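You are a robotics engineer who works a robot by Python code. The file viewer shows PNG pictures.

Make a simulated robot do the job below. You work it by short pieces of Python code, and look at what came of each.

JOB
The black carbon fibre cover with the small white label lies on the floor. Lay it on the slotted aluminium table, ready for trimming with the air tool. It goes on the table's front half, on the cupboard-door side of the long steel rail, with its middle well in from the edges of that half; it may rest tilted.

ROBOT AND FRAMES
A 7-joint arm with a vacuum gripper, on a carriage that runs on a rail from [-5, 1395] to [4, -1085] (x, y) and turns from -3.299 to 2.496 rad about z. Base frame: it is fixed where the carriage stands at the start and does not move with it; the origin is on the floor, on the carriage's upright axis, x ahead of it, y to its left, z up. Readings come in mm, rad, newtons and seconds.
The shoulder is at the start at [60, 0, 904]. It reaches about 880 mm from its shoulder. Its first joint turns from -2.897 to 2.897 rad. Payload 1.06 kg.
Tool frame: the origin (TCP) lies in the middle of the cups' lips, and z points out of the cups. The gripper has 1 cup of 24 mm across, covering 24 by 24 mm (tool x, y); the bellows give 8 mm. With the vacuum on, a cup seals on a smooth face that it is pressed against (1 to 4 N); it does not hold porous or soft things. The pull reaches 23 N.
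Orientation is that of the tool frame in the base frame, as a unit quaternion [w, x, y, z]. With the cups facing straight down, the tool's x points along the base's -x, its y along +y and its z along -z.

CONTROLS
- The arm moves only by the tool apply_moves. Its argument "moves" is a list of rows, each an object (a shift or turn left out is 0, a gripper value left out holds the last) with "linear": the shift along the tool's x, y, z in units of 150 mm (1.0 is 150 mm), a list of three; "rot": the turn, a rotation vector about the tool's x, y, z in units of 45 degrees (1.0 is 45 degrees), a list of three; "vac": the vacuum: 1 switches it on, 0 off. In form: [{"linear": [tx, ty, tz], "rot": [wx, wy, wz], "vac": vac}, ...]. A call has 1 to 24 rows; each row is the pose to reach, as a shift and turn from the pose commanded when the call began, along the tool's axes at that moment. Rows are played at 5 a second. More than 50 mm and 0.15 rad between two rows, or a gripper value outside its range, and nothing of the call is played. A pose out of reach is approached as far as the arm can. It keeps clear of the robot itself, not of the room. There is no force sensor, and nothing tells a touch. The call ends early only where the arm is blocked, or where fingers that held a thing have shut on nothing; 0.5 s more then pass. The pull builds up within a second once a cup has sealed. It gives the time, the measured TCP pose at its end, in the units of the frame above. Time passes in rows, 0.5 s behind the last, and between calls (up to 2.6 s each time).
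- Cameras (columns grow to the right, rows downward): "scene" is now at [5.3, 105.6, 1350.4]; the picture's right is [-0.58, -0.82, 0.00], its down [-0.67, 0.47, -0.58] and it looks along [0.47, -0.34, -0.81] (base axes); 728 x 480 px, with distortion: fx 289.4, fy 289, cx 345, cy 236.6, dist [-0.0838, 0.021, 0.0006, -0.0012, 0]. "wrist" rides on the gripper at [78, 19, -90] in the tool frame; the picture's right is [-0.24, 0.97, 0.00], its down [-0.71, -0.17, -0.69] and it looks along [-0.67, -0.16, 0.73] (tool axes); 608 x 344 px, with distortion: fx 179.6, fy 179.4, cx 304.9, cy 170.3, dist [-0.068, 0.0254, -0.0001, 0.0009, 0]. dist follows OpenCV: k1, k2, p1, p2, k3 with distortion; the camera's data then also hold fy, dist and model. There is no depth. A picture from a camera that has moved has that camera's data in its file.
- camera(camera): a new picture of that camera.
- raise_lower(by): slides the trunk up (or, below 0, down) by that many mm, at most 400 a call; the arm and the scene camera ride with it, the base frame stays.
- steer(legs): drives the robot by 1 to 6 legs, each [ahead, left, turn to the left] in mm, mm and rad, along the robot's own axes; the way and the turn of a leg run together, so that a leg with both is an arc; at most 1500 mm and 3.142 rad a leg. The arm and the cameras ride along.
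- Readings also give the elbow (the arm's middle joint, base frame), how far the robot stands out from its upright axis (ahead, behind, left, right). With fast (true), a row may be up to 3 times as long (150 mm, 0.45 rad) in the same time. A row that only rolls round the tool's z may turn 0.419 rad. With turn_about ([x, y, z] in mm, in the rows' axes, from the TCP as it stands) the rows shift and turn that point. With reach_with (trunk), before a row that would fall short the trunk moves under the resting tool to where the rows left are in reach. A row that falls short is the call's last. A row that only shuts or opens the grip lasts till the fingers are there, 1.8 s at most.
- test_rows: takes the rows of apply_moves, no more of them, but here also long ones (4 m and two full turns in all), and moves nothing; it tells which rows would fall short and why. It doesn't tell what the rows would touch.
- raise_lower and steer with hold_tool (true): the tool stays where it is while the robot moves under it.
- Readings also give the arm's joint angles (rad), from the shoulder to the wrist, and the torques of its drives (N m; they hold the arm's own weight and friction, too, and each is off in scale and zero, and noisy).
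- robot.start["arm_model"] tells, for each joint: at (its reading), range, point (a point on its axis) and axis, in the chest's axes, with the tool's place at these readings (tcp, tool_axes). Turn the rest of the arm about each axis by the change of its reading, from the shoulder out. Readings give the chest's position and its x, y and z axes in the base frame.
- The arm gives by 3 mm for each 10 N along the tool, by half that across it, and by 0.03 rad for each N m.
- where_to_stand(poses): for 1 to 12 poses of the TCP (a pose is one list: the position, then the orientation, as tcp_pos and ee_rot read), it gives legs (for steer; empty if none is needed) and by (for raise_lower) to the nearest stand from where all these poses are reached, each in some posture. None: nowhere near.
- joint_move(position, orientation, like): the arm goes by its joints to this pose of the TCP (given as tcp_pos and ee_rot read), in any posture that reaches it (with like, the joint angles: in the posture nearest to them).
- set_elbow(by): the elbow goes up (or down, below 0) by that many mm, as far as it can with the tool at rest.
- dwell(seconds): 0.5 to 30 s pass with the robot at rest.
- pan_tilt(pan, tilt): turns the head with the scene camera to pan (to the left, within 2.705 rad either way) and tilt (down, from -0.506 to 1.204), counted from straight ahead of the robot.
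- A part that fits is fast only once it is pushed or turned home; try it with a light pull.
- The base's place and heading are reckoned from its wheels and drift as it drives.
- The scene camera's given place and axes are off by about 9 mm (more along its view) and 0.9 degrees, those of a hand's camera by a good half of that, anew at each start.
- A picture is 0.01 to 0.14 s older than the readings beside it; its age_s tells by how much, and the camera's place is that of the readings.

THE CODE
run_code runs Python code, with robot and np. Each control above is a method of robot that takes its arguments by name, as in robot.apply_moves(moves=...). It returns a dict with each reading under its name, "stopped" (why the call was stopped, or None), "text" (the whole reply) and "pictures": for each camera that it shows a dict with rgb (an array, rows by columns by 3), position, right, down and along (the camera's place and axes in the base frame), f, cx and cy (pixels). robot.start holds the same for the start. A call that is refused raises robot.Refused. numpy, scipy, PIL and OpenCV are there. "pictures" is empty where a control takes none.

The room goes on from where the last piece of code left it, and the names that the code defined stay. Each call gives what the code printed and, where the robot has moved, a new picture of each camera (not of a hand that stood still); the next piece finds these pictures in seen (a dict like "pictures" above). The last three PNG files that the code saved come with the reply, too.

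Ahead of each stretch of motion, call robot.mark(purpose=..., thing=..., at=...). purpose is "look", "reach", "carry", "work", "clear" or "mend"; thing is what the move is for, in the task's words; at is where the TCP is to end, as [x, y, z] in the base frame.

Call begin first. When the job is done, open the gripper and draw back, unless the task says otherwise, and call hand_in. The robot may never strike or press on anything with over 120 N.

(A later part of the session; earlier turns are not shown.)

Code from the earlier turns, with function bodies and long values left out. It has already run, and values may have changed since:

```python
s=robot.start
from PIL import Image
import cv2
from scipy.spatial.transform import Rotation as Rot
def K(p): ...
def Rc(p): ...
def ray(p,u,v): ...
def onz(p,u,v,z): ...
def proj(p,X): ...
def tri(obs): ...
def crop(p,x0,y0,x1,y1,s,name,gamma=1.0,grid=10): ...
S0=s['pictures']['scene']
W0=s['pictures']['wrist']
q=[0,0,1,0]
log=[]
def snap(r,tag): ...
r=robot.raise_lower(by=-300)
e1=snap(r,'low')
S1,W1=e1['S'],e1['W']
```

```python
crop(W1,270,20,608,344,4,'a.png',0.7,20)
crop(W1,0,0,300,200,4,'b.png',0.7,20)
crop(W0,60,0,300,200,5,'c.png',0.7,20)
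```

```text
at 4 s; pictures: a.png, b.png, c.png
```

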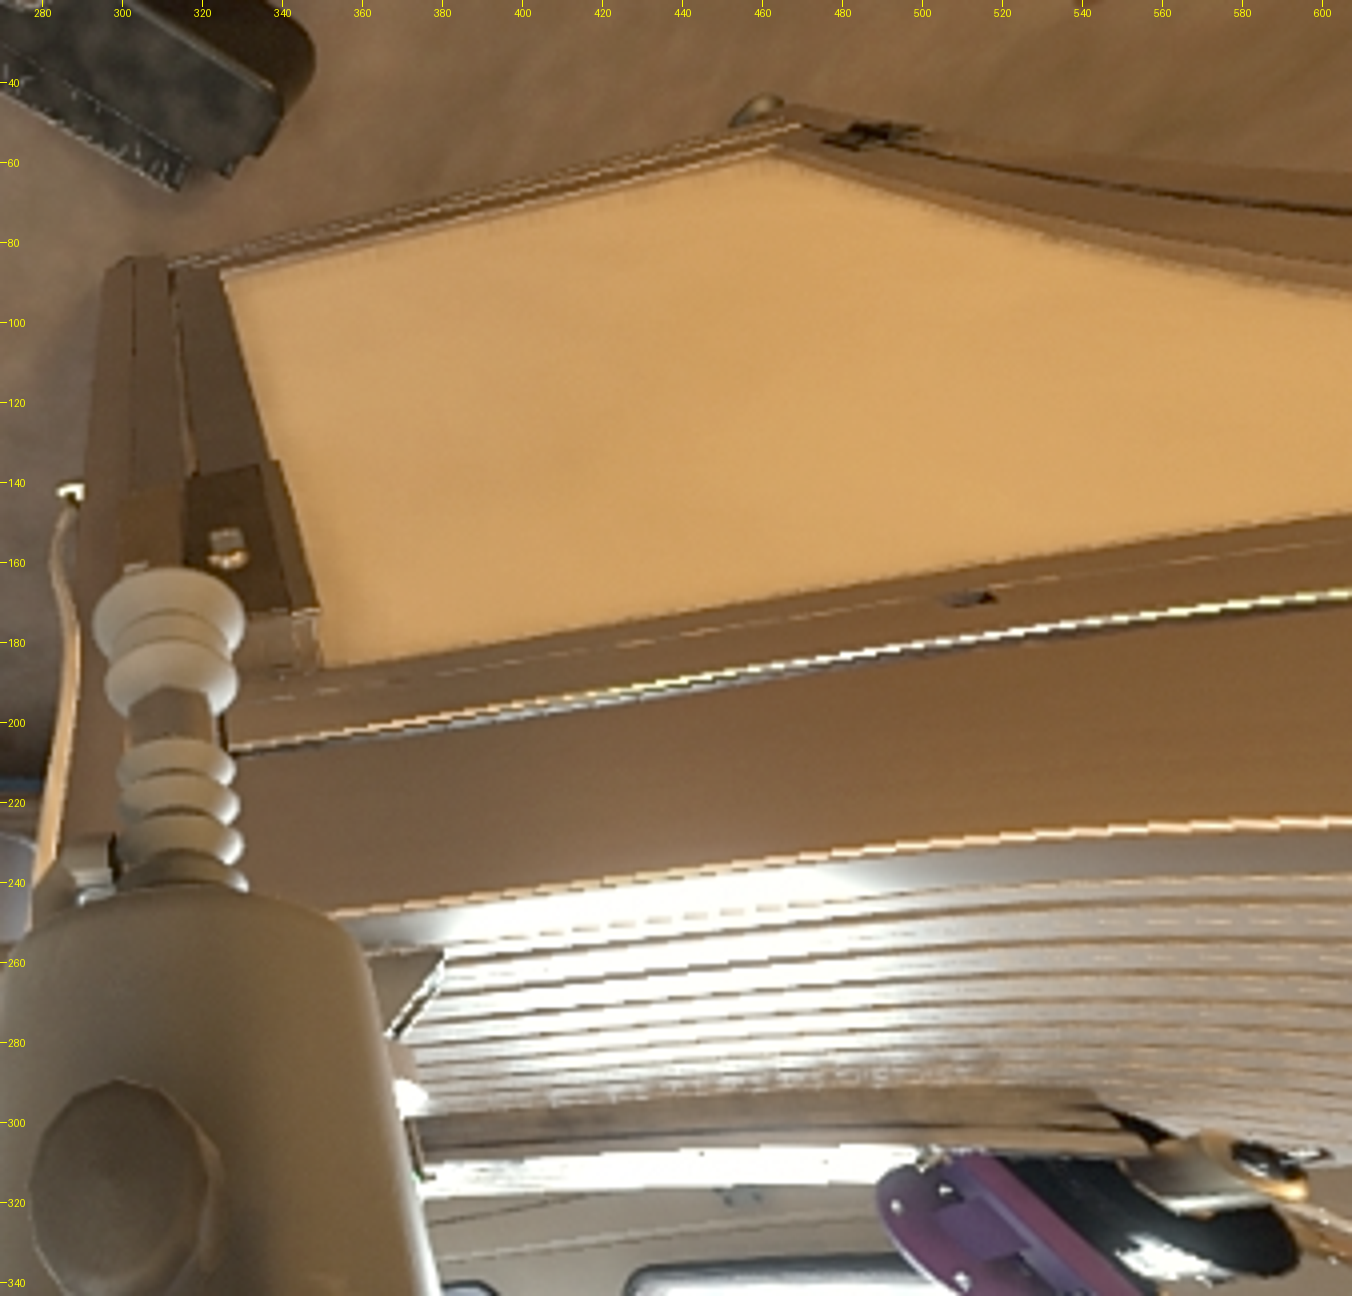

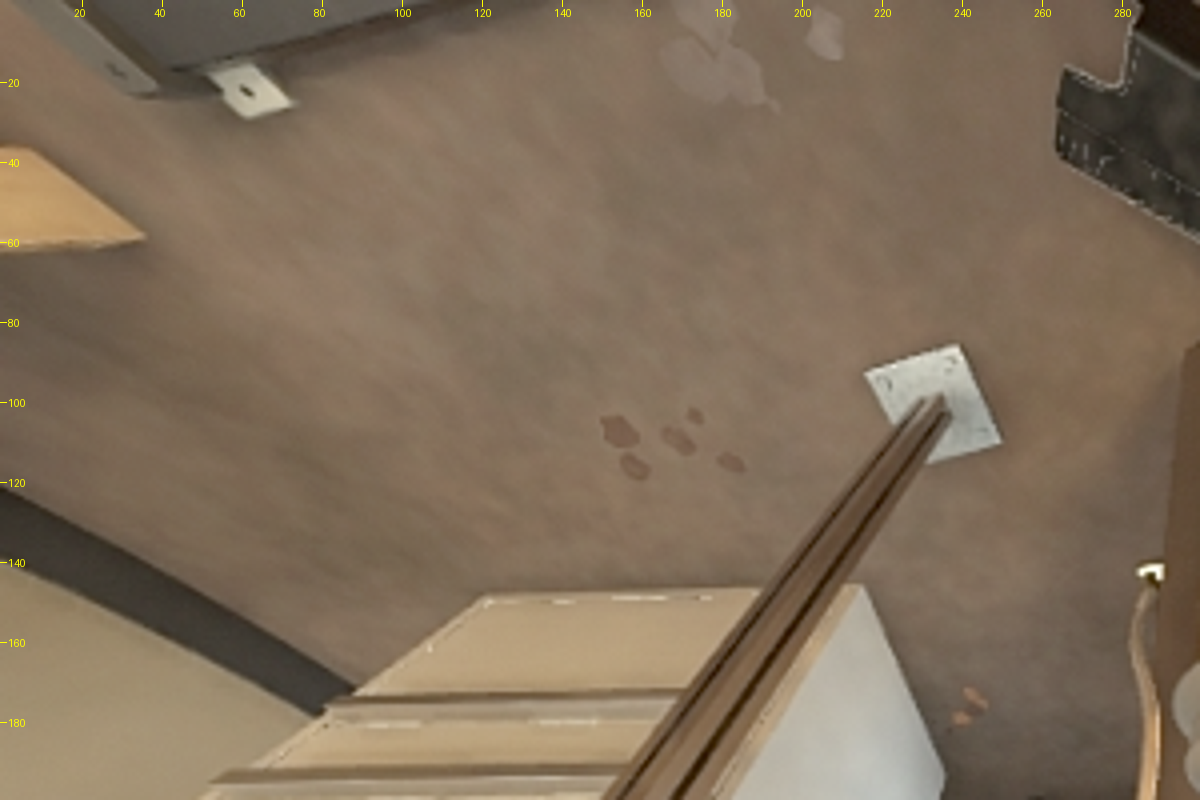

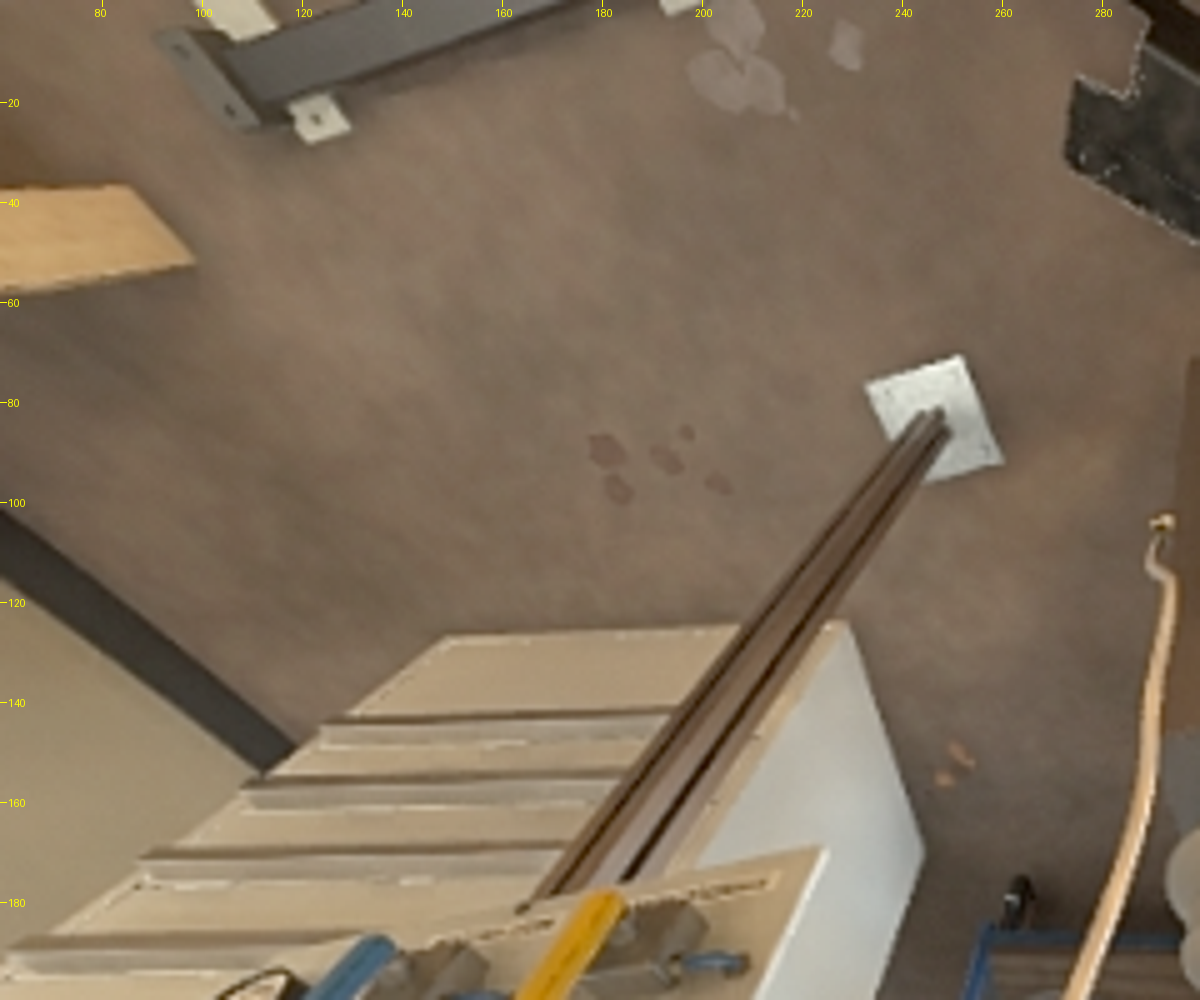

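```python
from scipy.optimize import least_squares
def cp(x0,y0,s): return lambda X,Y:(x0+X/s-.5,y0+Y/s-.5)
s0=cp(20,20,4);w0=cp(270,20,4);s1=cp(0,0,3);w1=cp(270,20,4);w1b=cp(0,0,4);w0b=cp(60,0,5)
cw0=cp(255,0,12);cs0=cp(305,270,12);cw1=cp(255,0,12);cs1=cp(305,240,12);f0=cp(0,0,2)
PICS={'S0':S0,'W0':W0,'S1':S1,'W1':W1}
OBS={
'farleft':{'S0':s0(97,316),'W0':w0(829,887)},
'blk_rear':{'S0':s0(410,724),'W0':w0(1133,401)},
'blk_bot':{'S0':s0(457,804),'W0':w0(1115,318)},
'prof_r':{'S0':s0(1318,441),'W0':w0(133,504),'S1':s1(1050,26)},
'tip':{'S0':s0(437,470),'W0':w0(822,683)},
'h1':{'S0':s0(1213,392),'W0':w0(238,565)},
'h2':{'S0':s0(1126,358),'W0':w0(288,632)},
'h3':{'S0':s0(1163,346),'W0':w0(250,636)},
'hose':{'S0':s0(1354,735),'W0':w0(91,339),'S1':s1(1086,416),'W1':w1(71,492)},
'knob':{'S0':s0(1283,688),'W0':w0(193,322),'S1':s1(1018,309),'W1':w1(227,547)},
'door_br':{'S0':s0(1243,1000),'W0':w0(205,207),'S1':s1(983,699),'W1':w1(221,272)},
'door_bl':{'S0':f0(432,676),'W0':w0(623,108),'S1':s1(549,930),'W1':w1(772,152)},
'door_tl':{'S0':s0(462,986),'W0':w0(1030,228),'S1':s1(108,545)},
'slot':{'S0':s0(863,768),'W0':w0(621,329),'S1':s1(568,330),'W1':w1(971,598)},
'hinge':{'S0':s0(165,146),'W0':w0(644,1000)},
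'r1':{'S0':s0(907,253),'W0':w0(366,802)},
'r4':{'S0':s0(767,298),'W0':w0(489,785)},
'r7':{'S0':s0(617,348),'W0':w0(616,768)},
'pl1':{'W0':w0b(865,385),'W1':w1b(865,373)},
'pl2':{'W0':w0b(961,355),'W1':w1b(959,345)},
'pl3':{'W0':w0b(1004,463),'W1':w1b(1002,442)},
'st1':{'W0':w0b(607,451),'W1':w1b(620,431)},
'st2':{'W0':w0b(618,489),'W1':w1b(635,467)},
'st3':{'W0':w0b(946,779),'W1':w1b(962,719)},
'tab':{'W0':w0b(317,119),'W1':w1b(247,91),'S0':f0(1055.5,499.5),'S1':(557.5,215.5)},
'benchleg':{'W0':w0b(196,263),'W1':w1b(147,237),'S0':f0(1087,441),'S1':(572.5,186)},
'cA':{'S0':cs0(483,207),'W0':cw0(688,668),'S1':cs1(482,179),'W1':cw1(715,816)},
'cB':{'S0':cs0(372,262),'W0':cw0(800,632),'S1':cs1(340,227),'W1':cw1(868,778)},
'cC':{'S0':cs0(320,323),'W0':cw0(872,580),'S1':cs1(285,286),'W1':cw1(957,714)},
'cR':{'S0':cs0(368,460),'W0':cw0(893,410),'S1':cs1(343,443),'W1':cw1(988,497)},
'label':{'W0':cw0(795,168),'S1':cs1(571,756),'W1':cw1(857,180)},
}
FLOOR=['st1','st2','st3']
def corr(p,x,dx=None):
    q=dict(p);R0=Rot.from_matrix(Rc(p)).as_matrix()
    y=x if dx is None else x+dx
    R=R0@Rot.from_rotvec(y[3:]).as_matrix()
    q['position']=np.array(p['position'])+R0@y[:3];q['right'],q['down'],q['along']=R.T
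    return q
def bundle(sig=0.5,verbose=True):
    names=list(OBS);pn=list(PICS)
    X0=[tri([(PICS[k],*uv) for k,uv in OBS[n].items()])[0] for n in names]
    x0=np.r_[np.zeros(12+6*len(pn)),np.ravel(X0)]
    def unpack(x):
        C={k:corr(PICS[k],x[:6] if k[0]=='S' else x[6:12],x[12+6*i:18+6*i]) for i,k in enumerate(pn)}
        return C,x[12+6*len(pn):].reshape(-1,3)
    idx={k:[i for i,n in enumerate(names) if k in OBS[n]] for k in pn}
    uv={k:np.array([OBS[names[i]][k] for i in idx[k]]) for k in pn}
    def res(x):
        C,X=unpack(x);o=[x[:3]/6,x[3:6]/0.011,x[6:9]/3.5,x[9:12]/0.006]
        o.append((x[12:12+6*len(pn)].reshape(-1,6)/[.7,.7,.7,.0012,.0012,.0012]).ravel())
        for k in pn:
            if idx[k]: o.append(((proj(C[k],X[idx[k]])-uv[k])/sig).ravel())
        o.append([X[names.index(n),2]/1 for n in FLOOR])
        Wc=corr(W0,x[6:12]); tcp=np.array(W0['position'])+np.array([78,-19,-90.])
        o.append((proj(Wc,tcp)[0]-[311.3,175])/1.5)
        return np.concatenate(o)
    sol=least_squares(res,x0,loss='soft_l1',f_scale=2,x_scale='jac')
    C,X=unpack(sol.x)
    cov=np.linalg.pinv(sol.jac.T@sol.jac,rcond=1e-14);sd=np.sqrt(np.diag(cov))
    print('scene',sol.x[:6],'wrist',sol.x[6:12],'sd',sd[6:12])
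    for i,n in enumerate(names):
        if verbose is True or n.startswith(verbose):
            print(n,X[i].round(1),'sd',sd[12+6*len(pn)+3*i:][:3].round(1),{k:round(float(np.linalg.norm(proj(C[k],X[i])[0]-u)),1) for k,u in OBS[n].items()})
    return C,dict(zip(names,X)),sol.x
C,P,xb=bundle()
```

```text
scene [-6.516 -1.814  2.514  0.003 -0.007 -0.004] wrist [-4.4   -5.301 -1.049  0.006  0.002  0.002] sd [1.097 1.076 3.106 0.004 0.004 0.004]
farleft [1420.   446.2  862.1] sd [12.   7.4  6.3] {'S0': 0.1, 'W0': 0.1}
blk_rear [635.4 272.9 903.9] sd [4.1 3.2 3.5] {'S0': 0.3, 'W0': 0.3}
blk_bot [600.2 273.4 869.5] sd [4.1 3.2 3.6] {'S0': 0.2, 'W0': 0.2}
prof_r [ 600.8 -312.5  860.5] sd [3.3 2.2 3.1] {'S0': 0.7, 'W0': 0.3, 'S1': 0.2}
tip [890.4 217.7 897.8] sd [5.8 3.9 4.2] {'S0': 0.4, 'W0': 0.6}
h1 [ 631.  -247.2  909.7] sd [4.3 2.3 4.1] {'S0': 0.1, 'W0': 0.1}
h2 [ 703.5 -220.9  909.4] sd [4.9 2.5 4.2] {'S0': 0.0, 'W0': 0.0}
h3 [ 698.6 -248.4  911.6] sd [5.  2.5 4.3] {'S0': 0.0, 'W0': 0.0}
hose [ 614.3 -367.8  504.6] sd [4.5 3.  5.1] {'S0': 0.5, 'W0': 0.6, 'S1': 0.8, 'W1': 0.7}
knob [ 552.8 -249.   688.1] sd [3.4 2.  3.6] {'S0': 0.5, 'W0': 0.4, 'S1': 0.2, 'W1': 0.2}
door_br [ 602.5 -213.2  142.9] sd [5.2 3.6 7.7] {'S0': 0.4, 'W0': 0.6, 'S1': 0.2, 'W1': 0.5}
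door_bl [607.5 358.5 146.6] sd [5.6 4.8 6.7] {'S0': 0.8, 'W0': 0.3, 'S1': 0.4, 'W1': 0.1}
door_tl [607.1 350.6 728.9] sd [4.6 3.4 3.8] {'S0': 0.8, 'W0': 0.1, 'S1': 0.4}
slot [599.9  64.4 758.6] sd [3.3 2.5 3.1] {'S0': 0.3, 'W0': 0.7, 'S1': 0.3, 'W1': 0.2}
hinge [2149.6  422.   774.2] sd [29.3 11.6 10.6] {'S0': 0.1, 'W0': 0.3}
r1 [ 982.1 -167.6  892.9] sd [8.1 3.7 5. ] {'S0': 0.0, 'W0': 0.0}
r4 [983.9 -47.9 892.3] sd [7.4 3.7 4.7] {'S0': 0.1, 'W0': 0.1}
r7 [985.9  72.  891.9] sd [6.9 3.9 4.6] {'S0': 0.0, 'W0': 0.1}
pl1 [ 526.6 -773.1   19.8] sd [ 8.6 17.9 34.5] {'W0': 0.1, 'W1': 0.1}
pl2 [ 525.8 -635.1   19.7] sd [ 9.5 16.1 41.3] {'W0': 0.2, 'W1': 0.2}
pl3 [ 669.7 -642.9    1.9] sd [14.  15.8 40.5] {'W0': 0.4, 'W1': 0.3}
st1 [  512.2 -1178.7    -0. ] sd [6.7 7.1 1. ] {'W0': 0.1, 'W1': 0.1}
st2 [  563.3 -1199.8     0. ] sd [6.9 7.3 1. ] {'W0': 0.1, 'W1': 0.1}
st3 [1172.  -967.4    0. ] sd [8.3 7.7 1. ] {'W0': 0.2, 'W1': 0.2}
tab [  131.2 -1228.5    19. ] sd [ 6.7  9.7 10.4] {'W0': 0.3, 'W1': 0.5, 'S0': 0.4, 'S1': 0.8}
benchleg [  203.  -1520.7    -3.7] sd [ 7.9 13.2 12. ] {'W0': 0.2, 'W1': 0.4, 'S0': 0.6, 'S1': 0.4}
cA [ 529.2 -244.6   48.3] sd [5.1 3.8 8.3] {'S0': 0.1, 'W0': 0.1, 'S1': 0.2, 'W1': 0.3}
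cB [ 523.1 -186.3   79.1] sd [4.9 3.7 7.9] {'S0': 0.2, 'W0': 0.5, 'S1': 0.3, 'W1': 0.2}
cC [ 505.5 -152.6   98.3] sd [4.8 3.6 7.5] {'S0': 0.4, 'W0': 0.1, 'S1': 0.2, 'W1': 0.2}
cR [ 441.6 -134.1  112.4] sd [4.5 3.5 7. ] {'S0': 0.4, 'W0': 0.2, 'S1': 0.2, 'W1': 0.3}
label [ 351.9 -156.1   18.5] sd [4.5 3.8 8. ] {'W0': 0.1, 'S1': 0.1, 'W1': 0.1}
at 4 s; pictures: none, as the robot has not moved
```

```python
def q2R(q): return Rot.from_quat([q[1],q[2],q[3],q[0]])
def R2q(R):
    x,y,z,w=R.as_quat(); return [w,x,y,z]
Rdown=q2R([0,0,1,0])
cmd=dict(p=np.array([400.7,-254.,890.7]),R=Rdown)
def mkrows(poses,vac=None):
    rows=[]
    for p,R in poses:
        d=cmd['R'].inv().apply(np.array(p)-cmd['p'])/150
        w=(cmd['R'].inv()*R).as_rotvec()/(np.pi/4)
        row=dict(linear=[float(a) for a in d],rot=[float(a) for a in w])
        if vac is not None: row['vac']=vac
        rows.append(row)
    return rows
def sample(fn,step=42,astep=0.125,ramp=(3,3)):
    # fn(u)->(p,R), u in 0..1; rows with eased start and end
    us=np.linspace(0,1,401);ps=[fn(u) for u in us]
    c=np.r_[0,np.cumsum([max(np.linalg.norm(b[0]-a[0])/step,(a[1].inv()*b[1]).magnitude()/astep) for a,b in zip(ps,ps[1:])])]
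    n=1
    while True:
        v=np.array([min(1,(i+1)/(ramp[0]+.5),(n-i)/(ramp[1]+.5)) for i in range(n)])
        if v.sum()>=c[-1]: break
        n+=1
    return [fn(np.interp(x,c,us)) for x in np.cumsum(v)/v.sum()*c[-1]]
def line(p1,R1):
    p0,R0=cmd['p'].copy(),cmd['R'];w=(R1*R0.inv()).as_rotvec();p1=np.array(p1,float)
    return lambda u:(p0+(p1-p0)*u,Rot.from_rotvec(w*u)*R0)
def play(poses,vac=None,**kw):
    r=robot.apply_moves(moves=mkrows(poses,vac),**kw)
    cmd['p'],cmd['R']=np.array(poses[-1][0],float),poses[-1][1]
    print(r['text']);print('stopped',r['stopped'],'err',np.array(r['tcp_pos'])-cmd['p'],(q2R(r['ee_rot'])*cmd['R'].inv()).as_rotvec())
    return r
def tiltR(az,tilt):
    a=np.radians(az); return Rot.from_rotvec(np.array([-np.sin(a),np.cos(a),0])*np.radians(tilt))*Rdown
Rg=tiltR(-41,30); print(Rg.as_matrix())
poses=sample(line([365,-215,400],Rg))
for p,R in poses: print(p,p-R.apply([0,0,198]))
print(robot.test_rows(moves=mkrows(poses+[(np.array([420,-255,100]),Rg)]))['text'])
```

```text
[[-0.924  0.066 -0.377]
 [-0.066  0.942  0.328]
 [ 0.377  0.328 -0.866]]
[ 399.879 -253.103  879.42 ] [ 401.678 -254.667 1077.405]
[ 398.238 -251.31   856.859] [ 403.633 -256.    1054.73 ]
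[ 395.776 -248.621  823.017] [ 406.559 -257.994 1020.501]
[ 392.903 -245.483  783.536] [ 409.954 -260.304  980.243]
[ 390.031 -242.345  744.054] [ 413.319 -262.588  939.635]
[ 387.159 -239.207  704.572] [ 416.642 -264.837  898.68 ]
[ 384.286 -236.069  665.091] [ 419.913 -267.039  857.381]
[ 381.414 -232.931  625.609] [ 423.121 -269.187  815.741]
[ 378.541 -229.793  586.128] [ 426.255 -271.27   773.763]
[ 375.669 -226.655  546.646] [ 429.305 -273.28   731.452]
[ 372.797 -223.517  507.164] [ 432.259 -275.207  688.813]
[ 369.924 -220.379  467.683] [ 435.108 -277.042  645.852]
[ 367.462 -217.69   433.841] [ 437.458 -278.536  608.777]
[ 365.821 -215.897  411.28 ] [ 438.974 -279.488  583.933]
[ 365. -215.  400.] [ 439.716 -279.95   571.473]
every row is in reach
at 4 s; pictures: scene, wrist
```

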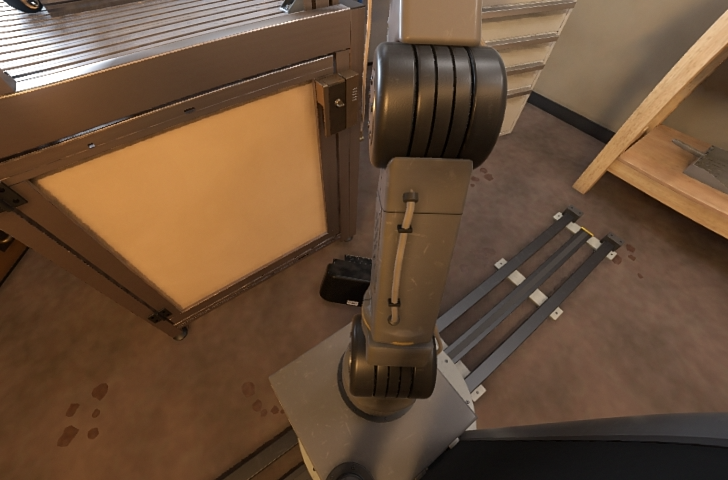

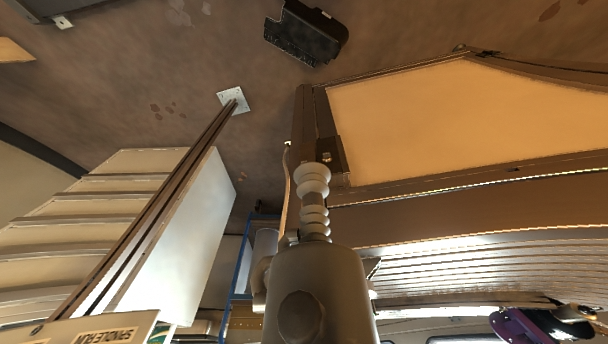

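```python
robot.mark(purpose='reach',thing='black carbon fibre cover',at=[420,-250,100])
poses=sample(line([380,-228,320],Rg))
r=play(poses)
e2=snap(r,'mid');S2,W2=e2['S'],e2['W']
crop(W2,220,0,500,210,5,'a.png',0.55,20)
```

```text
t: 8.0
tcp_pos: [380.5, -225.4, 318.7]
ee_rot: [-0.196, -0.001, 0.966, 0.168]
joint angles: [0.649, 0.922, 0.021, 1.7, 0.024, 1.04, -0.651]
joint torques: [0.71, -15.52, -0.79, -1.5, 0.13, 0.37, -0.14]
elbow: [290.6, -172.8, 776.7]
joints allow a turn about the tool's z of: [4.363, -3.142]
trunk travel left (down, up): [-11.0, 579.0]
robot x, y, heading: [-1.1, -2.7, -0.006]
stands out: [520.0, 223.0, 1605.0, 1296.0]
chest position: [0.9, 0.7, 603.4]
chest axes: [[1.0, 0.0, 0.0], [0.0, 1.0, 0.0], [0.0, 0.0, 1.0]]
head pan, tilt: [-0.616, 0.953]
stopped None err [ 0.5  2.6 -1.3] [-0.003  0.001  0.003]
at 8 s; pictures: scene, wrist, a.png
```

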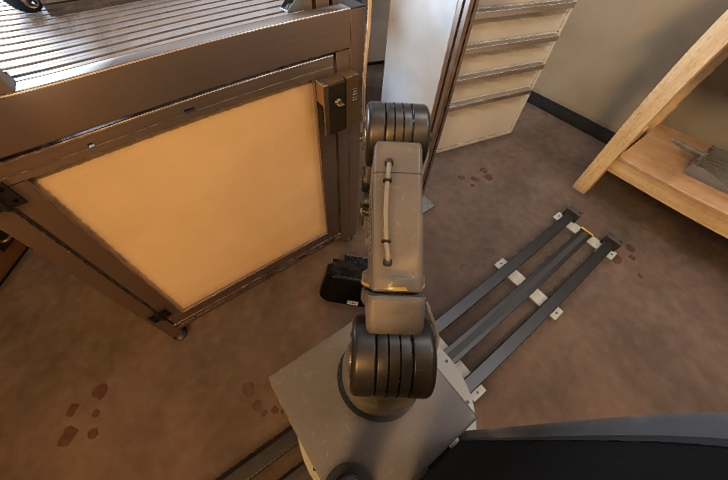

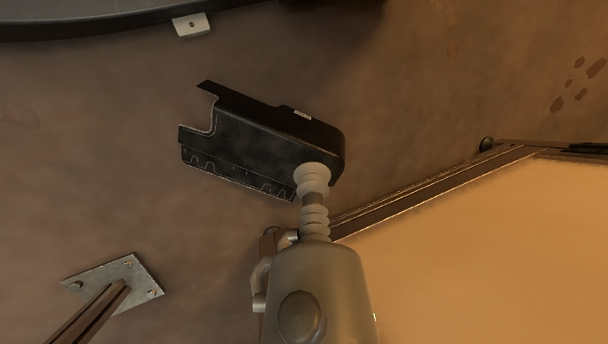

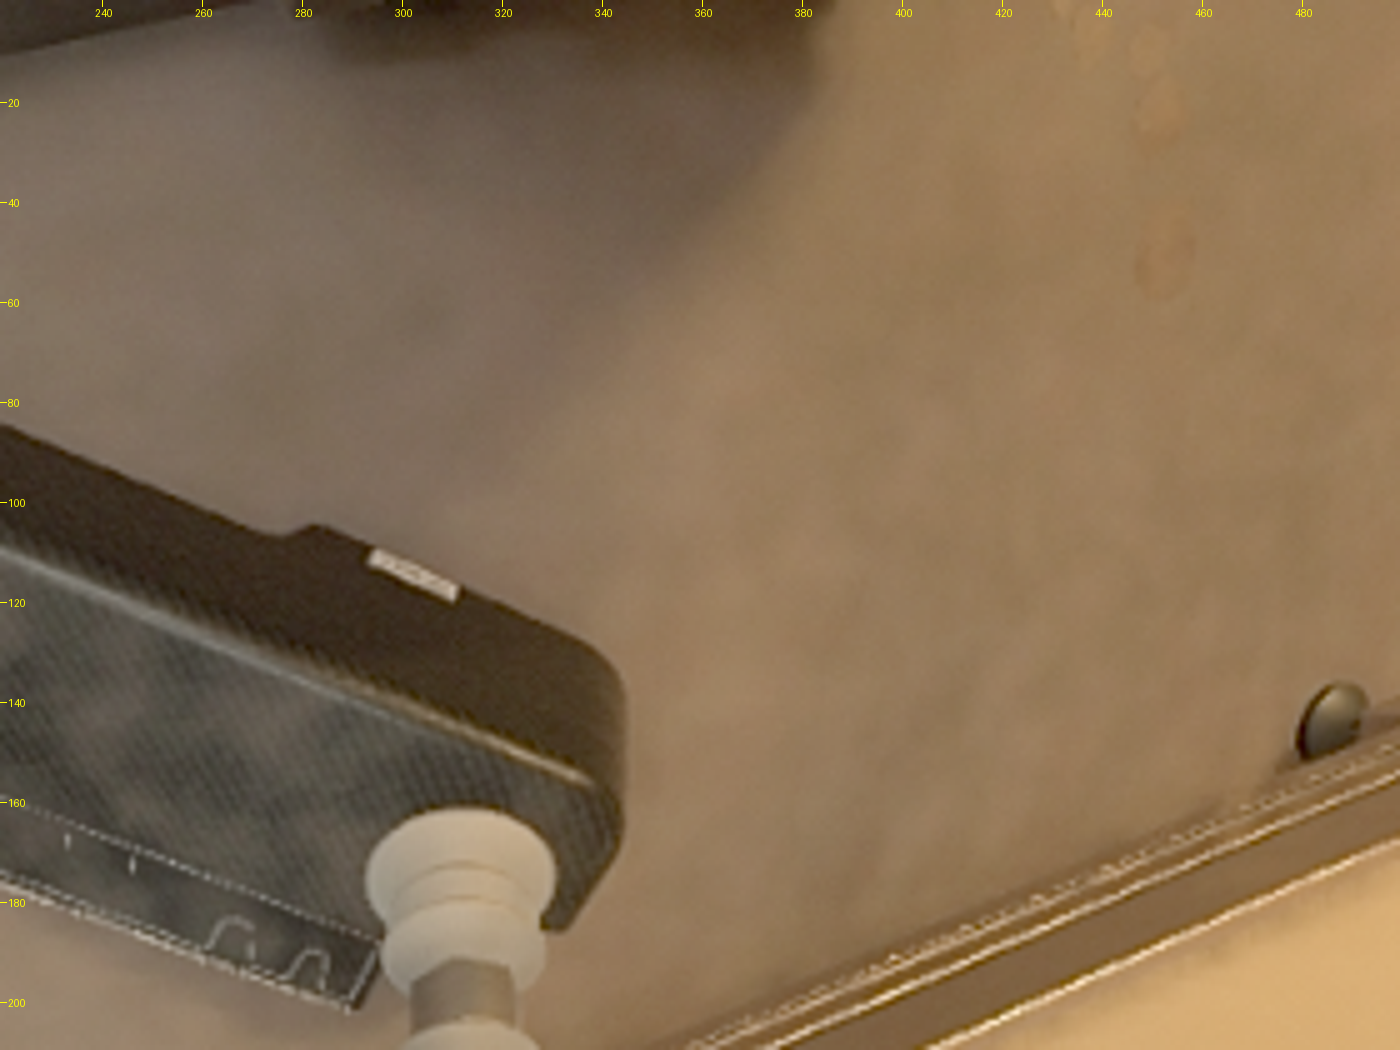

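```python
def avgpic(cam,n=6):
    ps=[robot.camera(camera=cam)['pictures'][cam] for i in range(n)]
    q=dict(ps[0]);q['rgb']=np.mean([p['rgb'] for p in ps],0)
    return q
crop(W2,170,70,355,210,8,'a.png',0.5,10)
crop(W2,0,200,300,344,5,'b.png',0.7,20)
crop(S2,400,150,630,270,6,'c.png',0.7,20)
print(robot.camera(camera='wrist')['text'])
```

```text
taken
at 8 s; pictures: a.png, b.png, c.png
```

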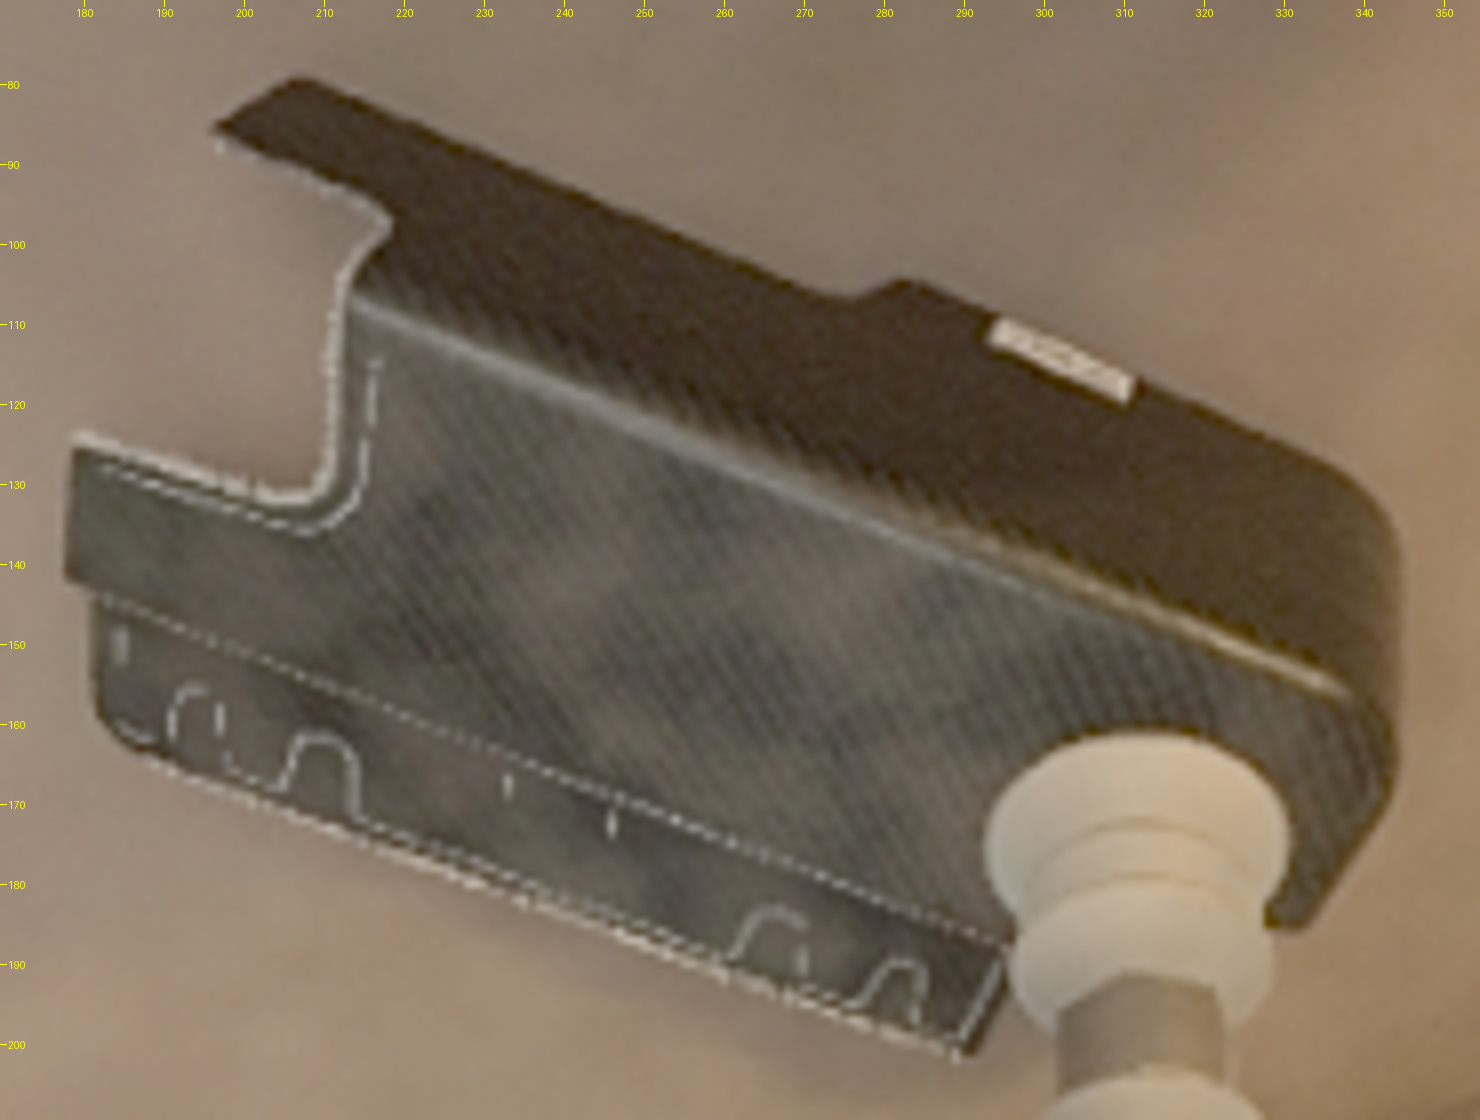

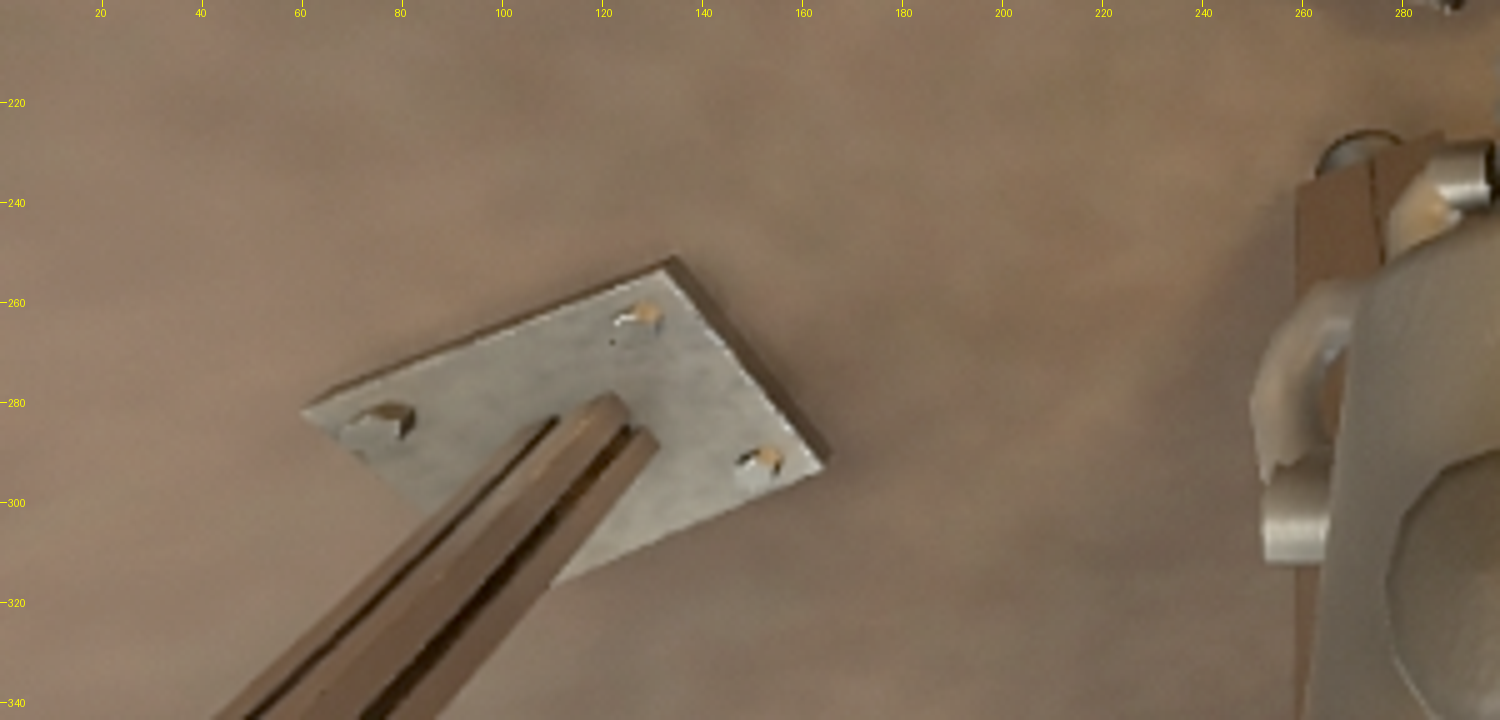

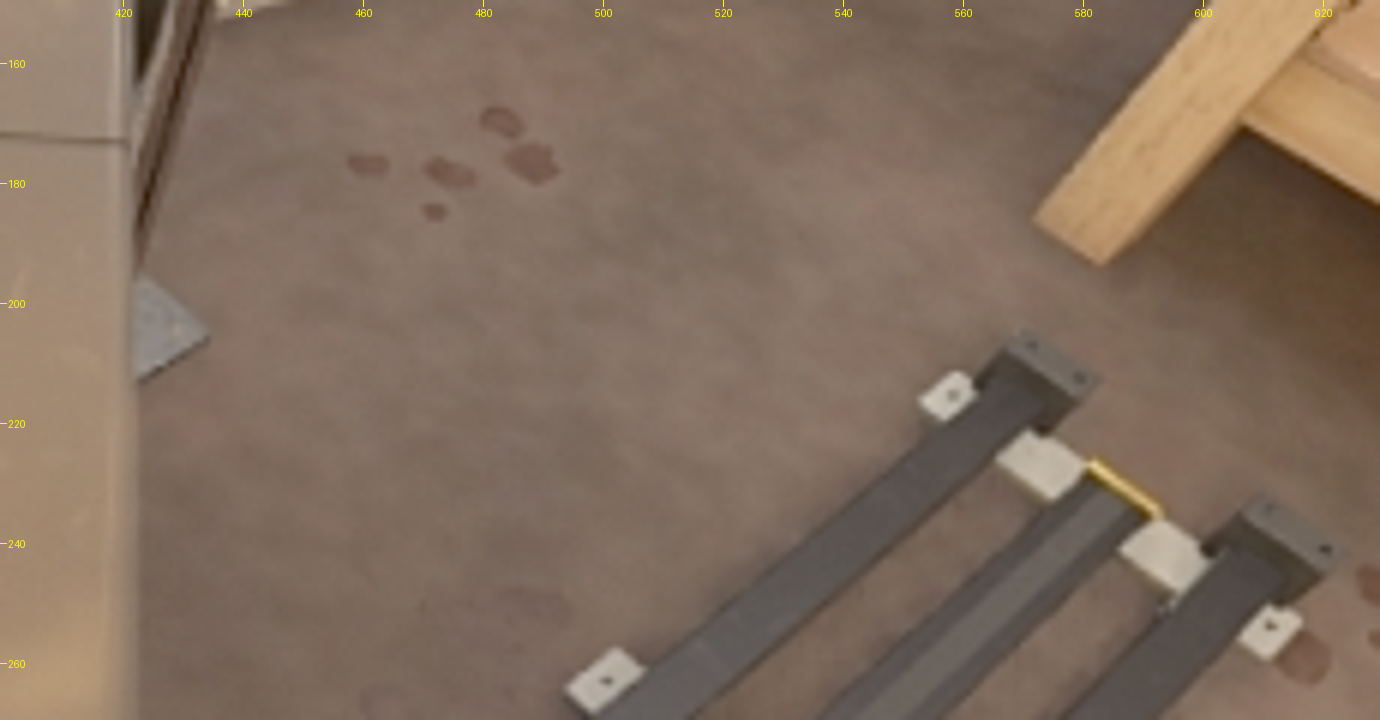

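```python
cw2=cp(170,70,8);w2b=cp(0,200,5);s2=cp(400,150,6)
PICS['W2']=W2;PICS['S2']=S2
OBS['pl1'].update(W2=w2b(299,412),S2=s2(210,335));OBS['pl2'].update(W2=w2b(665,268));OBS['pl3'].update(W2=w2b(824,467))
OBS['st1'].update(S2=s2(532,164));OBS['st2'].update(S2=s2(501,122))
OBS['st4']={'S2':s2(434,212),'W0':w0b(687,433),'W1':w1b(695,415)};OBS['st5']={'S2':s2(368,165),'W0':w0b(718,483),'W1':w1b(731,462)}
FLOOR+=['st4','st5']
OBS['tab'].update(S1=s2(953,395),S2=s2(953,395));OBS['benchleg'].update(S1=s2(1032,219),S2=s2(1032,219))
OBS['cA'].update(W2=cw2(970,1062));OBS['cC'].update(W2=cw2(1303,936));OBS['label'].update(W2=cw2(1063,360))
OBS['cD']={'W0':cw0(245,182),'W1':cw1(134,196),'W2':cw2(74,434)}
OBS['cE']={'W1':cw1(110,322),'W2':cw2(65,580)}
OBS['cF']={'W0':cw0(703,97),'W1':cw1(738,86),'W2':cw2(905,278)}
OBS['cG']={'W0':cw0(365,237),'W1':cw1(293,260),'W2':cw2(315,492)}
C,P,xb=bundle(verbose='c')
pts=np.array([P[k] for k in ['cA','cB','cC','cD','cE','cG']])
m=pts.mean(0);n=np.linalg.svd(pts-m)[2][2];n*=np.sign(n[2]);print(m,n,np.degrees(np.arccos(n[2])),np.degrees(np.arctan2(n[1],n[0])),(pts-m)@n)
print({k:P[k] for k in ['pl1','pl2','pl3','label','farleft','blk_bot','prof_r','tip','r4']})
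# vanishing-point check of the plane
def lineplane(p,a,b):
    v=np.cross(ray(p,*a)[1],ray(p,*b)[1]);return v/np.linalg.norm(v)
Wc=C['W2']
L=[lineplane(Wc,cw2(*a),cw2(*b)) for a,b in [((110,601),(985,937)),((170,768),(940,1050)),((315,80),(810,291)),((930,285),(1300,453))]]
ax=np.linalg.svd(np.array(L))[2][2];print('long axis',ax,np.degrees(np.arctan2(ax[1],ax[0])))
```

```text
scene [-6.73  -1.935  4.707  0.004 -0.008 -0.003] wrist [-4.671 -5.136  0.56   0.006  0.004  0.002] sd [1.057 1.004 2.566 0.002 0.004 0.003]
cA [ 530.5 -244.2   52.3] sd [2.9 2.1 5.8] {'S0': 0.2, 'W0': 0.3, 'S1': 0.3, 'W1': 0.3, 'W2': 0.5}
cB [ 523.6 -185.3   83.4] sd [2.9 2.4 6.7] {'S0': 0.2, 'W0': 0.5, 'S1': 0.3, 'W1': 0.2}
cC [ 506.6 -152.2  101.3] sd [2.4 2.  4.4] {'S0': 0.4, 'W0': 0.2, 'S1': 0.2, 'W1': 0.2, 'W2': 0.2}
cR [ 442.5 -133.4  116.2] sd [2.4 2.2 5.9] {'S0': 0.4, 'W0': 0.2, 'S1': 0.2, 'W1': 0.3}
cD [ 298.6 -392.2   50.3] sd [2.2 3.3 8.7] {'W0': 0.2, 'W1': 0.2, 'W2': 0.2}
cE [ 328.3 -415.9   33.9] sd [ 2.3  4.4 11. ] {'W1': 0.2, 'W2': 0.1}
cF [ 319.8 -190.3   23.4] sd [ 2.   2.9 19.5] {'W0': 0.1, 'W1': 0.1, 'W2': 0.0}
cG [ 327.8 -346.    54.7] sd [ 2.1  3.4 13. ] {'W0': 0.6, 'W1': 0.1, 'W2': 0.3}
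[ 419.229 -289.321   62.638] [ 0.217 -0.382  0.898] 26.068478367313812 -60.36962846956269 [-2.361  1.607  1.298  1.998  2.813 -5.356]
{'pl1': array([ 530.081, -772.714,   14.826]), 'pl2': array([ 530.277, -635.725,   11.392]), 'pl3': array([ 669.226, -636.547,   11.192]), 'label': array([ 352.872, -154.973,   23.972]), 'farleft': array([1414.004,  443.584,  864.815]), 'blk_bot': array([599.88 , 272.108, 870.29 ]), 'prof_r': array([ 601.192, -312.267,  860.357]), 'tip': array([888.746, 216.631, 898.862]), 'r4': array([981.872, -47.998, 893.373])}
long axis [-0.641 -0.753 -0.15 ] -130.37616017244906
at 8 s; pictures: none, as the robot has not moved
```

```python
def onplane(p,u,v,m,n):
    o,d=ray(p,u,v);return o+d*((m-o)@n)/(d@n)
a=-ax if ax[0]<0 else ax
# normal square to the long axis and to cA-cC
n2=np.cross(P['cA']-P['cC'],a);n2/=np.linalg.norm(n2);print(n2,np.degrees(np.arccos(n2[2])),np.degrees(np.arctan2(n2[1],n2[0])))
n3=np.cross(P['cB']-P['cC'],a);n3/=np.linalg.norm(n3);print(n3)
b=np.cross(a,n2);O=P['cC'];B=np.stack([a,b,n2],1)
for k in P:
    if k[0]=='c' or k=='label': print(k,(P[k]-O)@B)
top=[(350,297),(1345,695),(1395,770),(1303,936),(1010,948),(970,1062),(120,745),(65,580),(74,434),(315,492)]
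T=np.array([onplane(Wc,*cw2(*u),O,n2) for u in top]);print((T-O)@B)
side=[(213,128),(300,76),(845,298),(905,278),(1350,480),(1345,670),(360,275),(390,220)]
Sd=np.array([onplane(Wc,*cw2(*u),P['label'],b) for u in side]);print((Sd-O)@B);print(Sd)
# rectified top view
g=np.mgrid[-120:120:.25,-380:40:.25];X=O+g[1][...,None]*a+g[0][...,None]*b
uv=proj(Wc,X.reshape(-1,3)).reshape(X.shape[:2]+(2,)).astype(np.float32)
im=cv2.remap(W2['rgb'],uv[...,0],uv[...,1],cv2.INTER_CUBIC);Image.fromarray(((im/255)**.5*255).astype(np.uint8)).save('a.png')
```

```text
[ 0.264 -0.399  0.878] 28.57490017219693 -56.51541980802045
[ 0.225 -0.37   0.901]
cA [-61.337  87.653   0.   ]
cB [-16.733  37.627   2.018]
cC [0. 0. 0.]
cR [-24.662 -62.889 -11.329]
label [-112.118  -74.311 -107.336]
cD [-321.626   -1.329   -3.908]
cE [-322.963   39.898   -0.98 ]
cF [-160.017  -79.465 -102.46 ]
cG [-267.478   -6.399  -10.77 ]
[[-259.077  -65.509    0.   ]
 [ -26.957  -69.954    0.   ]
 [  -6.019  -56.7      0.   ]
 [   0.041    0.452    0.   ]
 [ -67.296   41.146    0.   ]
 [ -61.3     89.207    0.   ]
 [-309.005   87.688    0.   ]
 [-322.329   38.667    0.   ]
 [-318.967   -4.854    0.   ]
 [-262.487  -14.933    0.   ]]
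[[-307.197  -74.311  -30.975]
 [-312.798  -74.311  -77.342]
 [-171.486  -74.311  -85.346]
 [-161.186  -74.311 -116.385]
 [ -21.042  -74.311 -114.992]
 [ -29.219  -74.311   -3.   ]
 [-254.856  -74.311    5.801]
 [-262.809  -74.311  -22.926]]
[[ 248.073 -332.374   61.83 ]
 [ 232.25  -318.095   20.272]
 [ 320.649 -208.462   34.396]
 [ 319.055 -188.322    8.68 ]
 [ 409.186  -83.317   30.882]
 [ 433.502 -134.153  128.008]
 [ 291.303 -307.619  101.961]
 [ 278.628 -302.15    75.543]]
at 8 s; pictures: a.png
```

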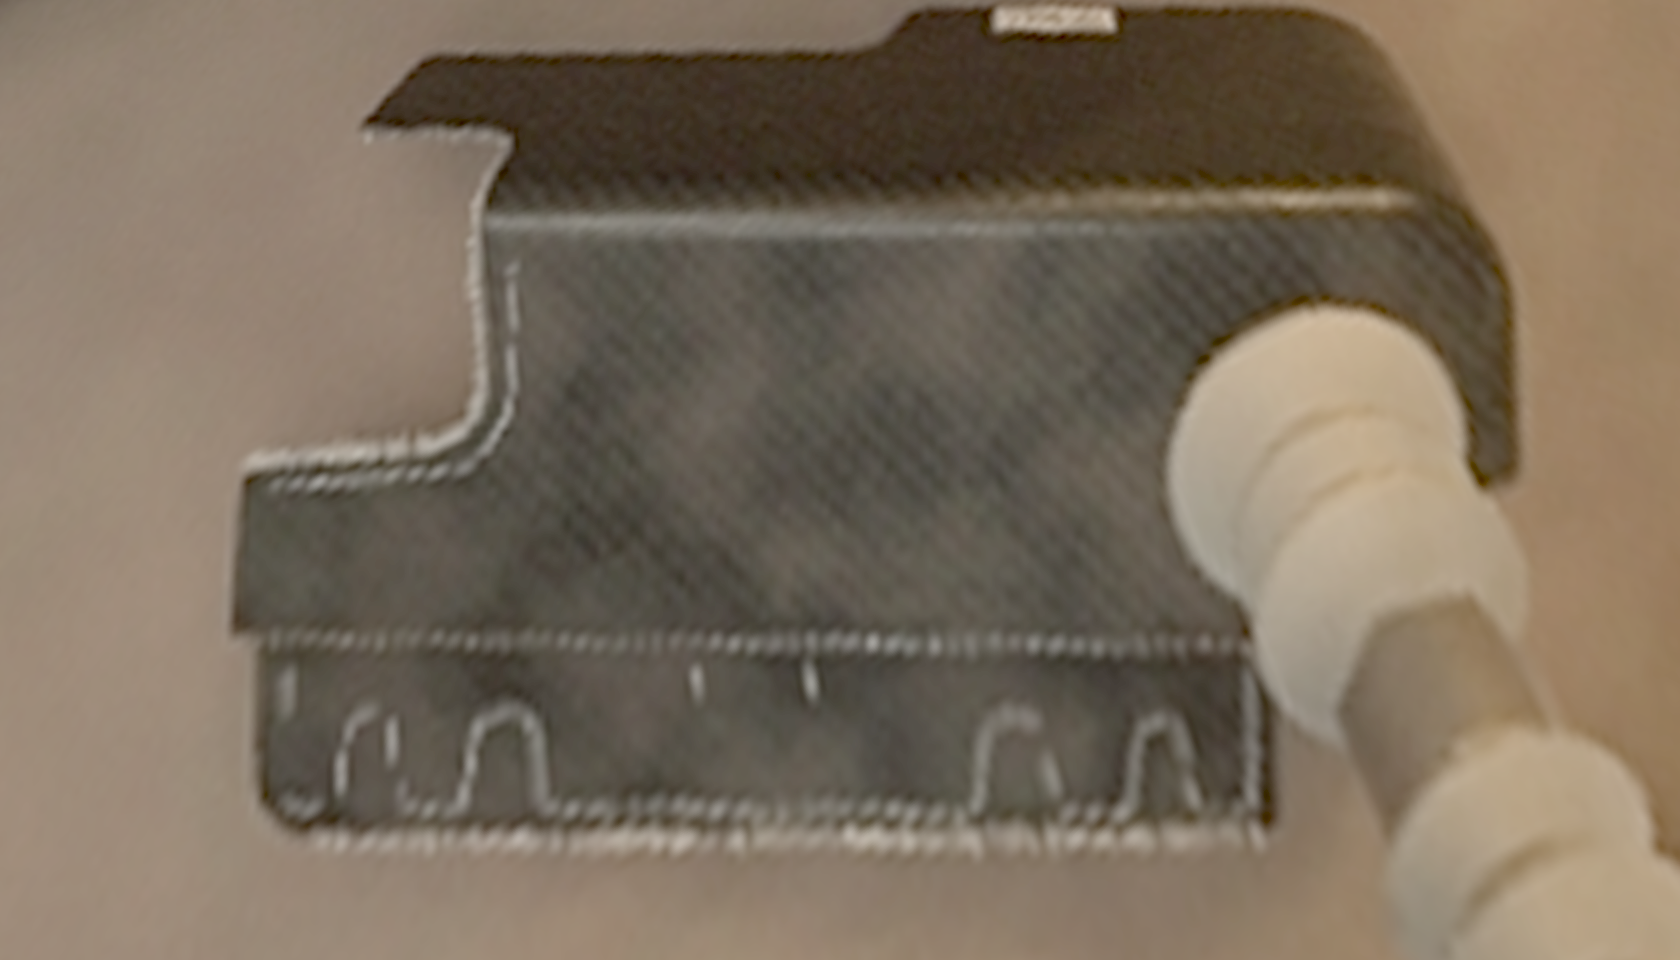

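```python
G=O-132*a-25*b;nn=(n+n2+n3);nn/=np.linalg.norm(nn)
Rg=tiltR(np.degrees(np.arctan2(nn[1],nn[0])),np.degrees(np.arccos(nn[2])));print(G,nn,Rg.apply([0,0,-1]))
robot.mark(purpose='reach',thing='black carbon fibre cover',at=[float(x) for x in G.round()])
r=play(sample(line(G+55*nn,Rg),ramp=(2,3)))
e3=snap(r,'pre');S3,W3=e3['S'],e3['W']
crop(W3,60,20,460,320,4,'a.png',0.5,20)
```

```text
[ 404.025 -238.556   92.856] [ 0.235 -0.384  0.893] [ 0.235 -0.384  0.893]
t: 10.0
tcp_pos: [416.8, -258.0, 141.3]
ee_rot: [-0.121, 0.0, 0.973, 0.197]
joint angles: [0.745, 1.44, 0.08, 1.236, 0.072, 0.913, -0.773]
joint torques: [0.81, -18.06, 0.01, -1.37, 0.23, 0.36, -0.13]
elbow: [304.9, -221.2, 610.3]
joints allow a turn about the tool's z of: [4.189, -2.618]
trunk travel left (down, up): [-11.0, 579.0]
robot x, y, heading: [-1.1, -2.7, -0.006]
stands out: [524.0, 223.0, 1605.0, 1296.0]
chest position: [0.9, 0.7, 603.4]
chest axes: [[1.0, 0.0, 0.0], [0.0, 1.0, 0.0], [0.0, 0.0, 1.0]]
head pan, tilt: [-0.616, 0.953]
stopped None err [-0.173  1.669 -0.664] [-0.001 -0.     0.   ]
at 10 s; pictures: scene, wrist, a.png
```

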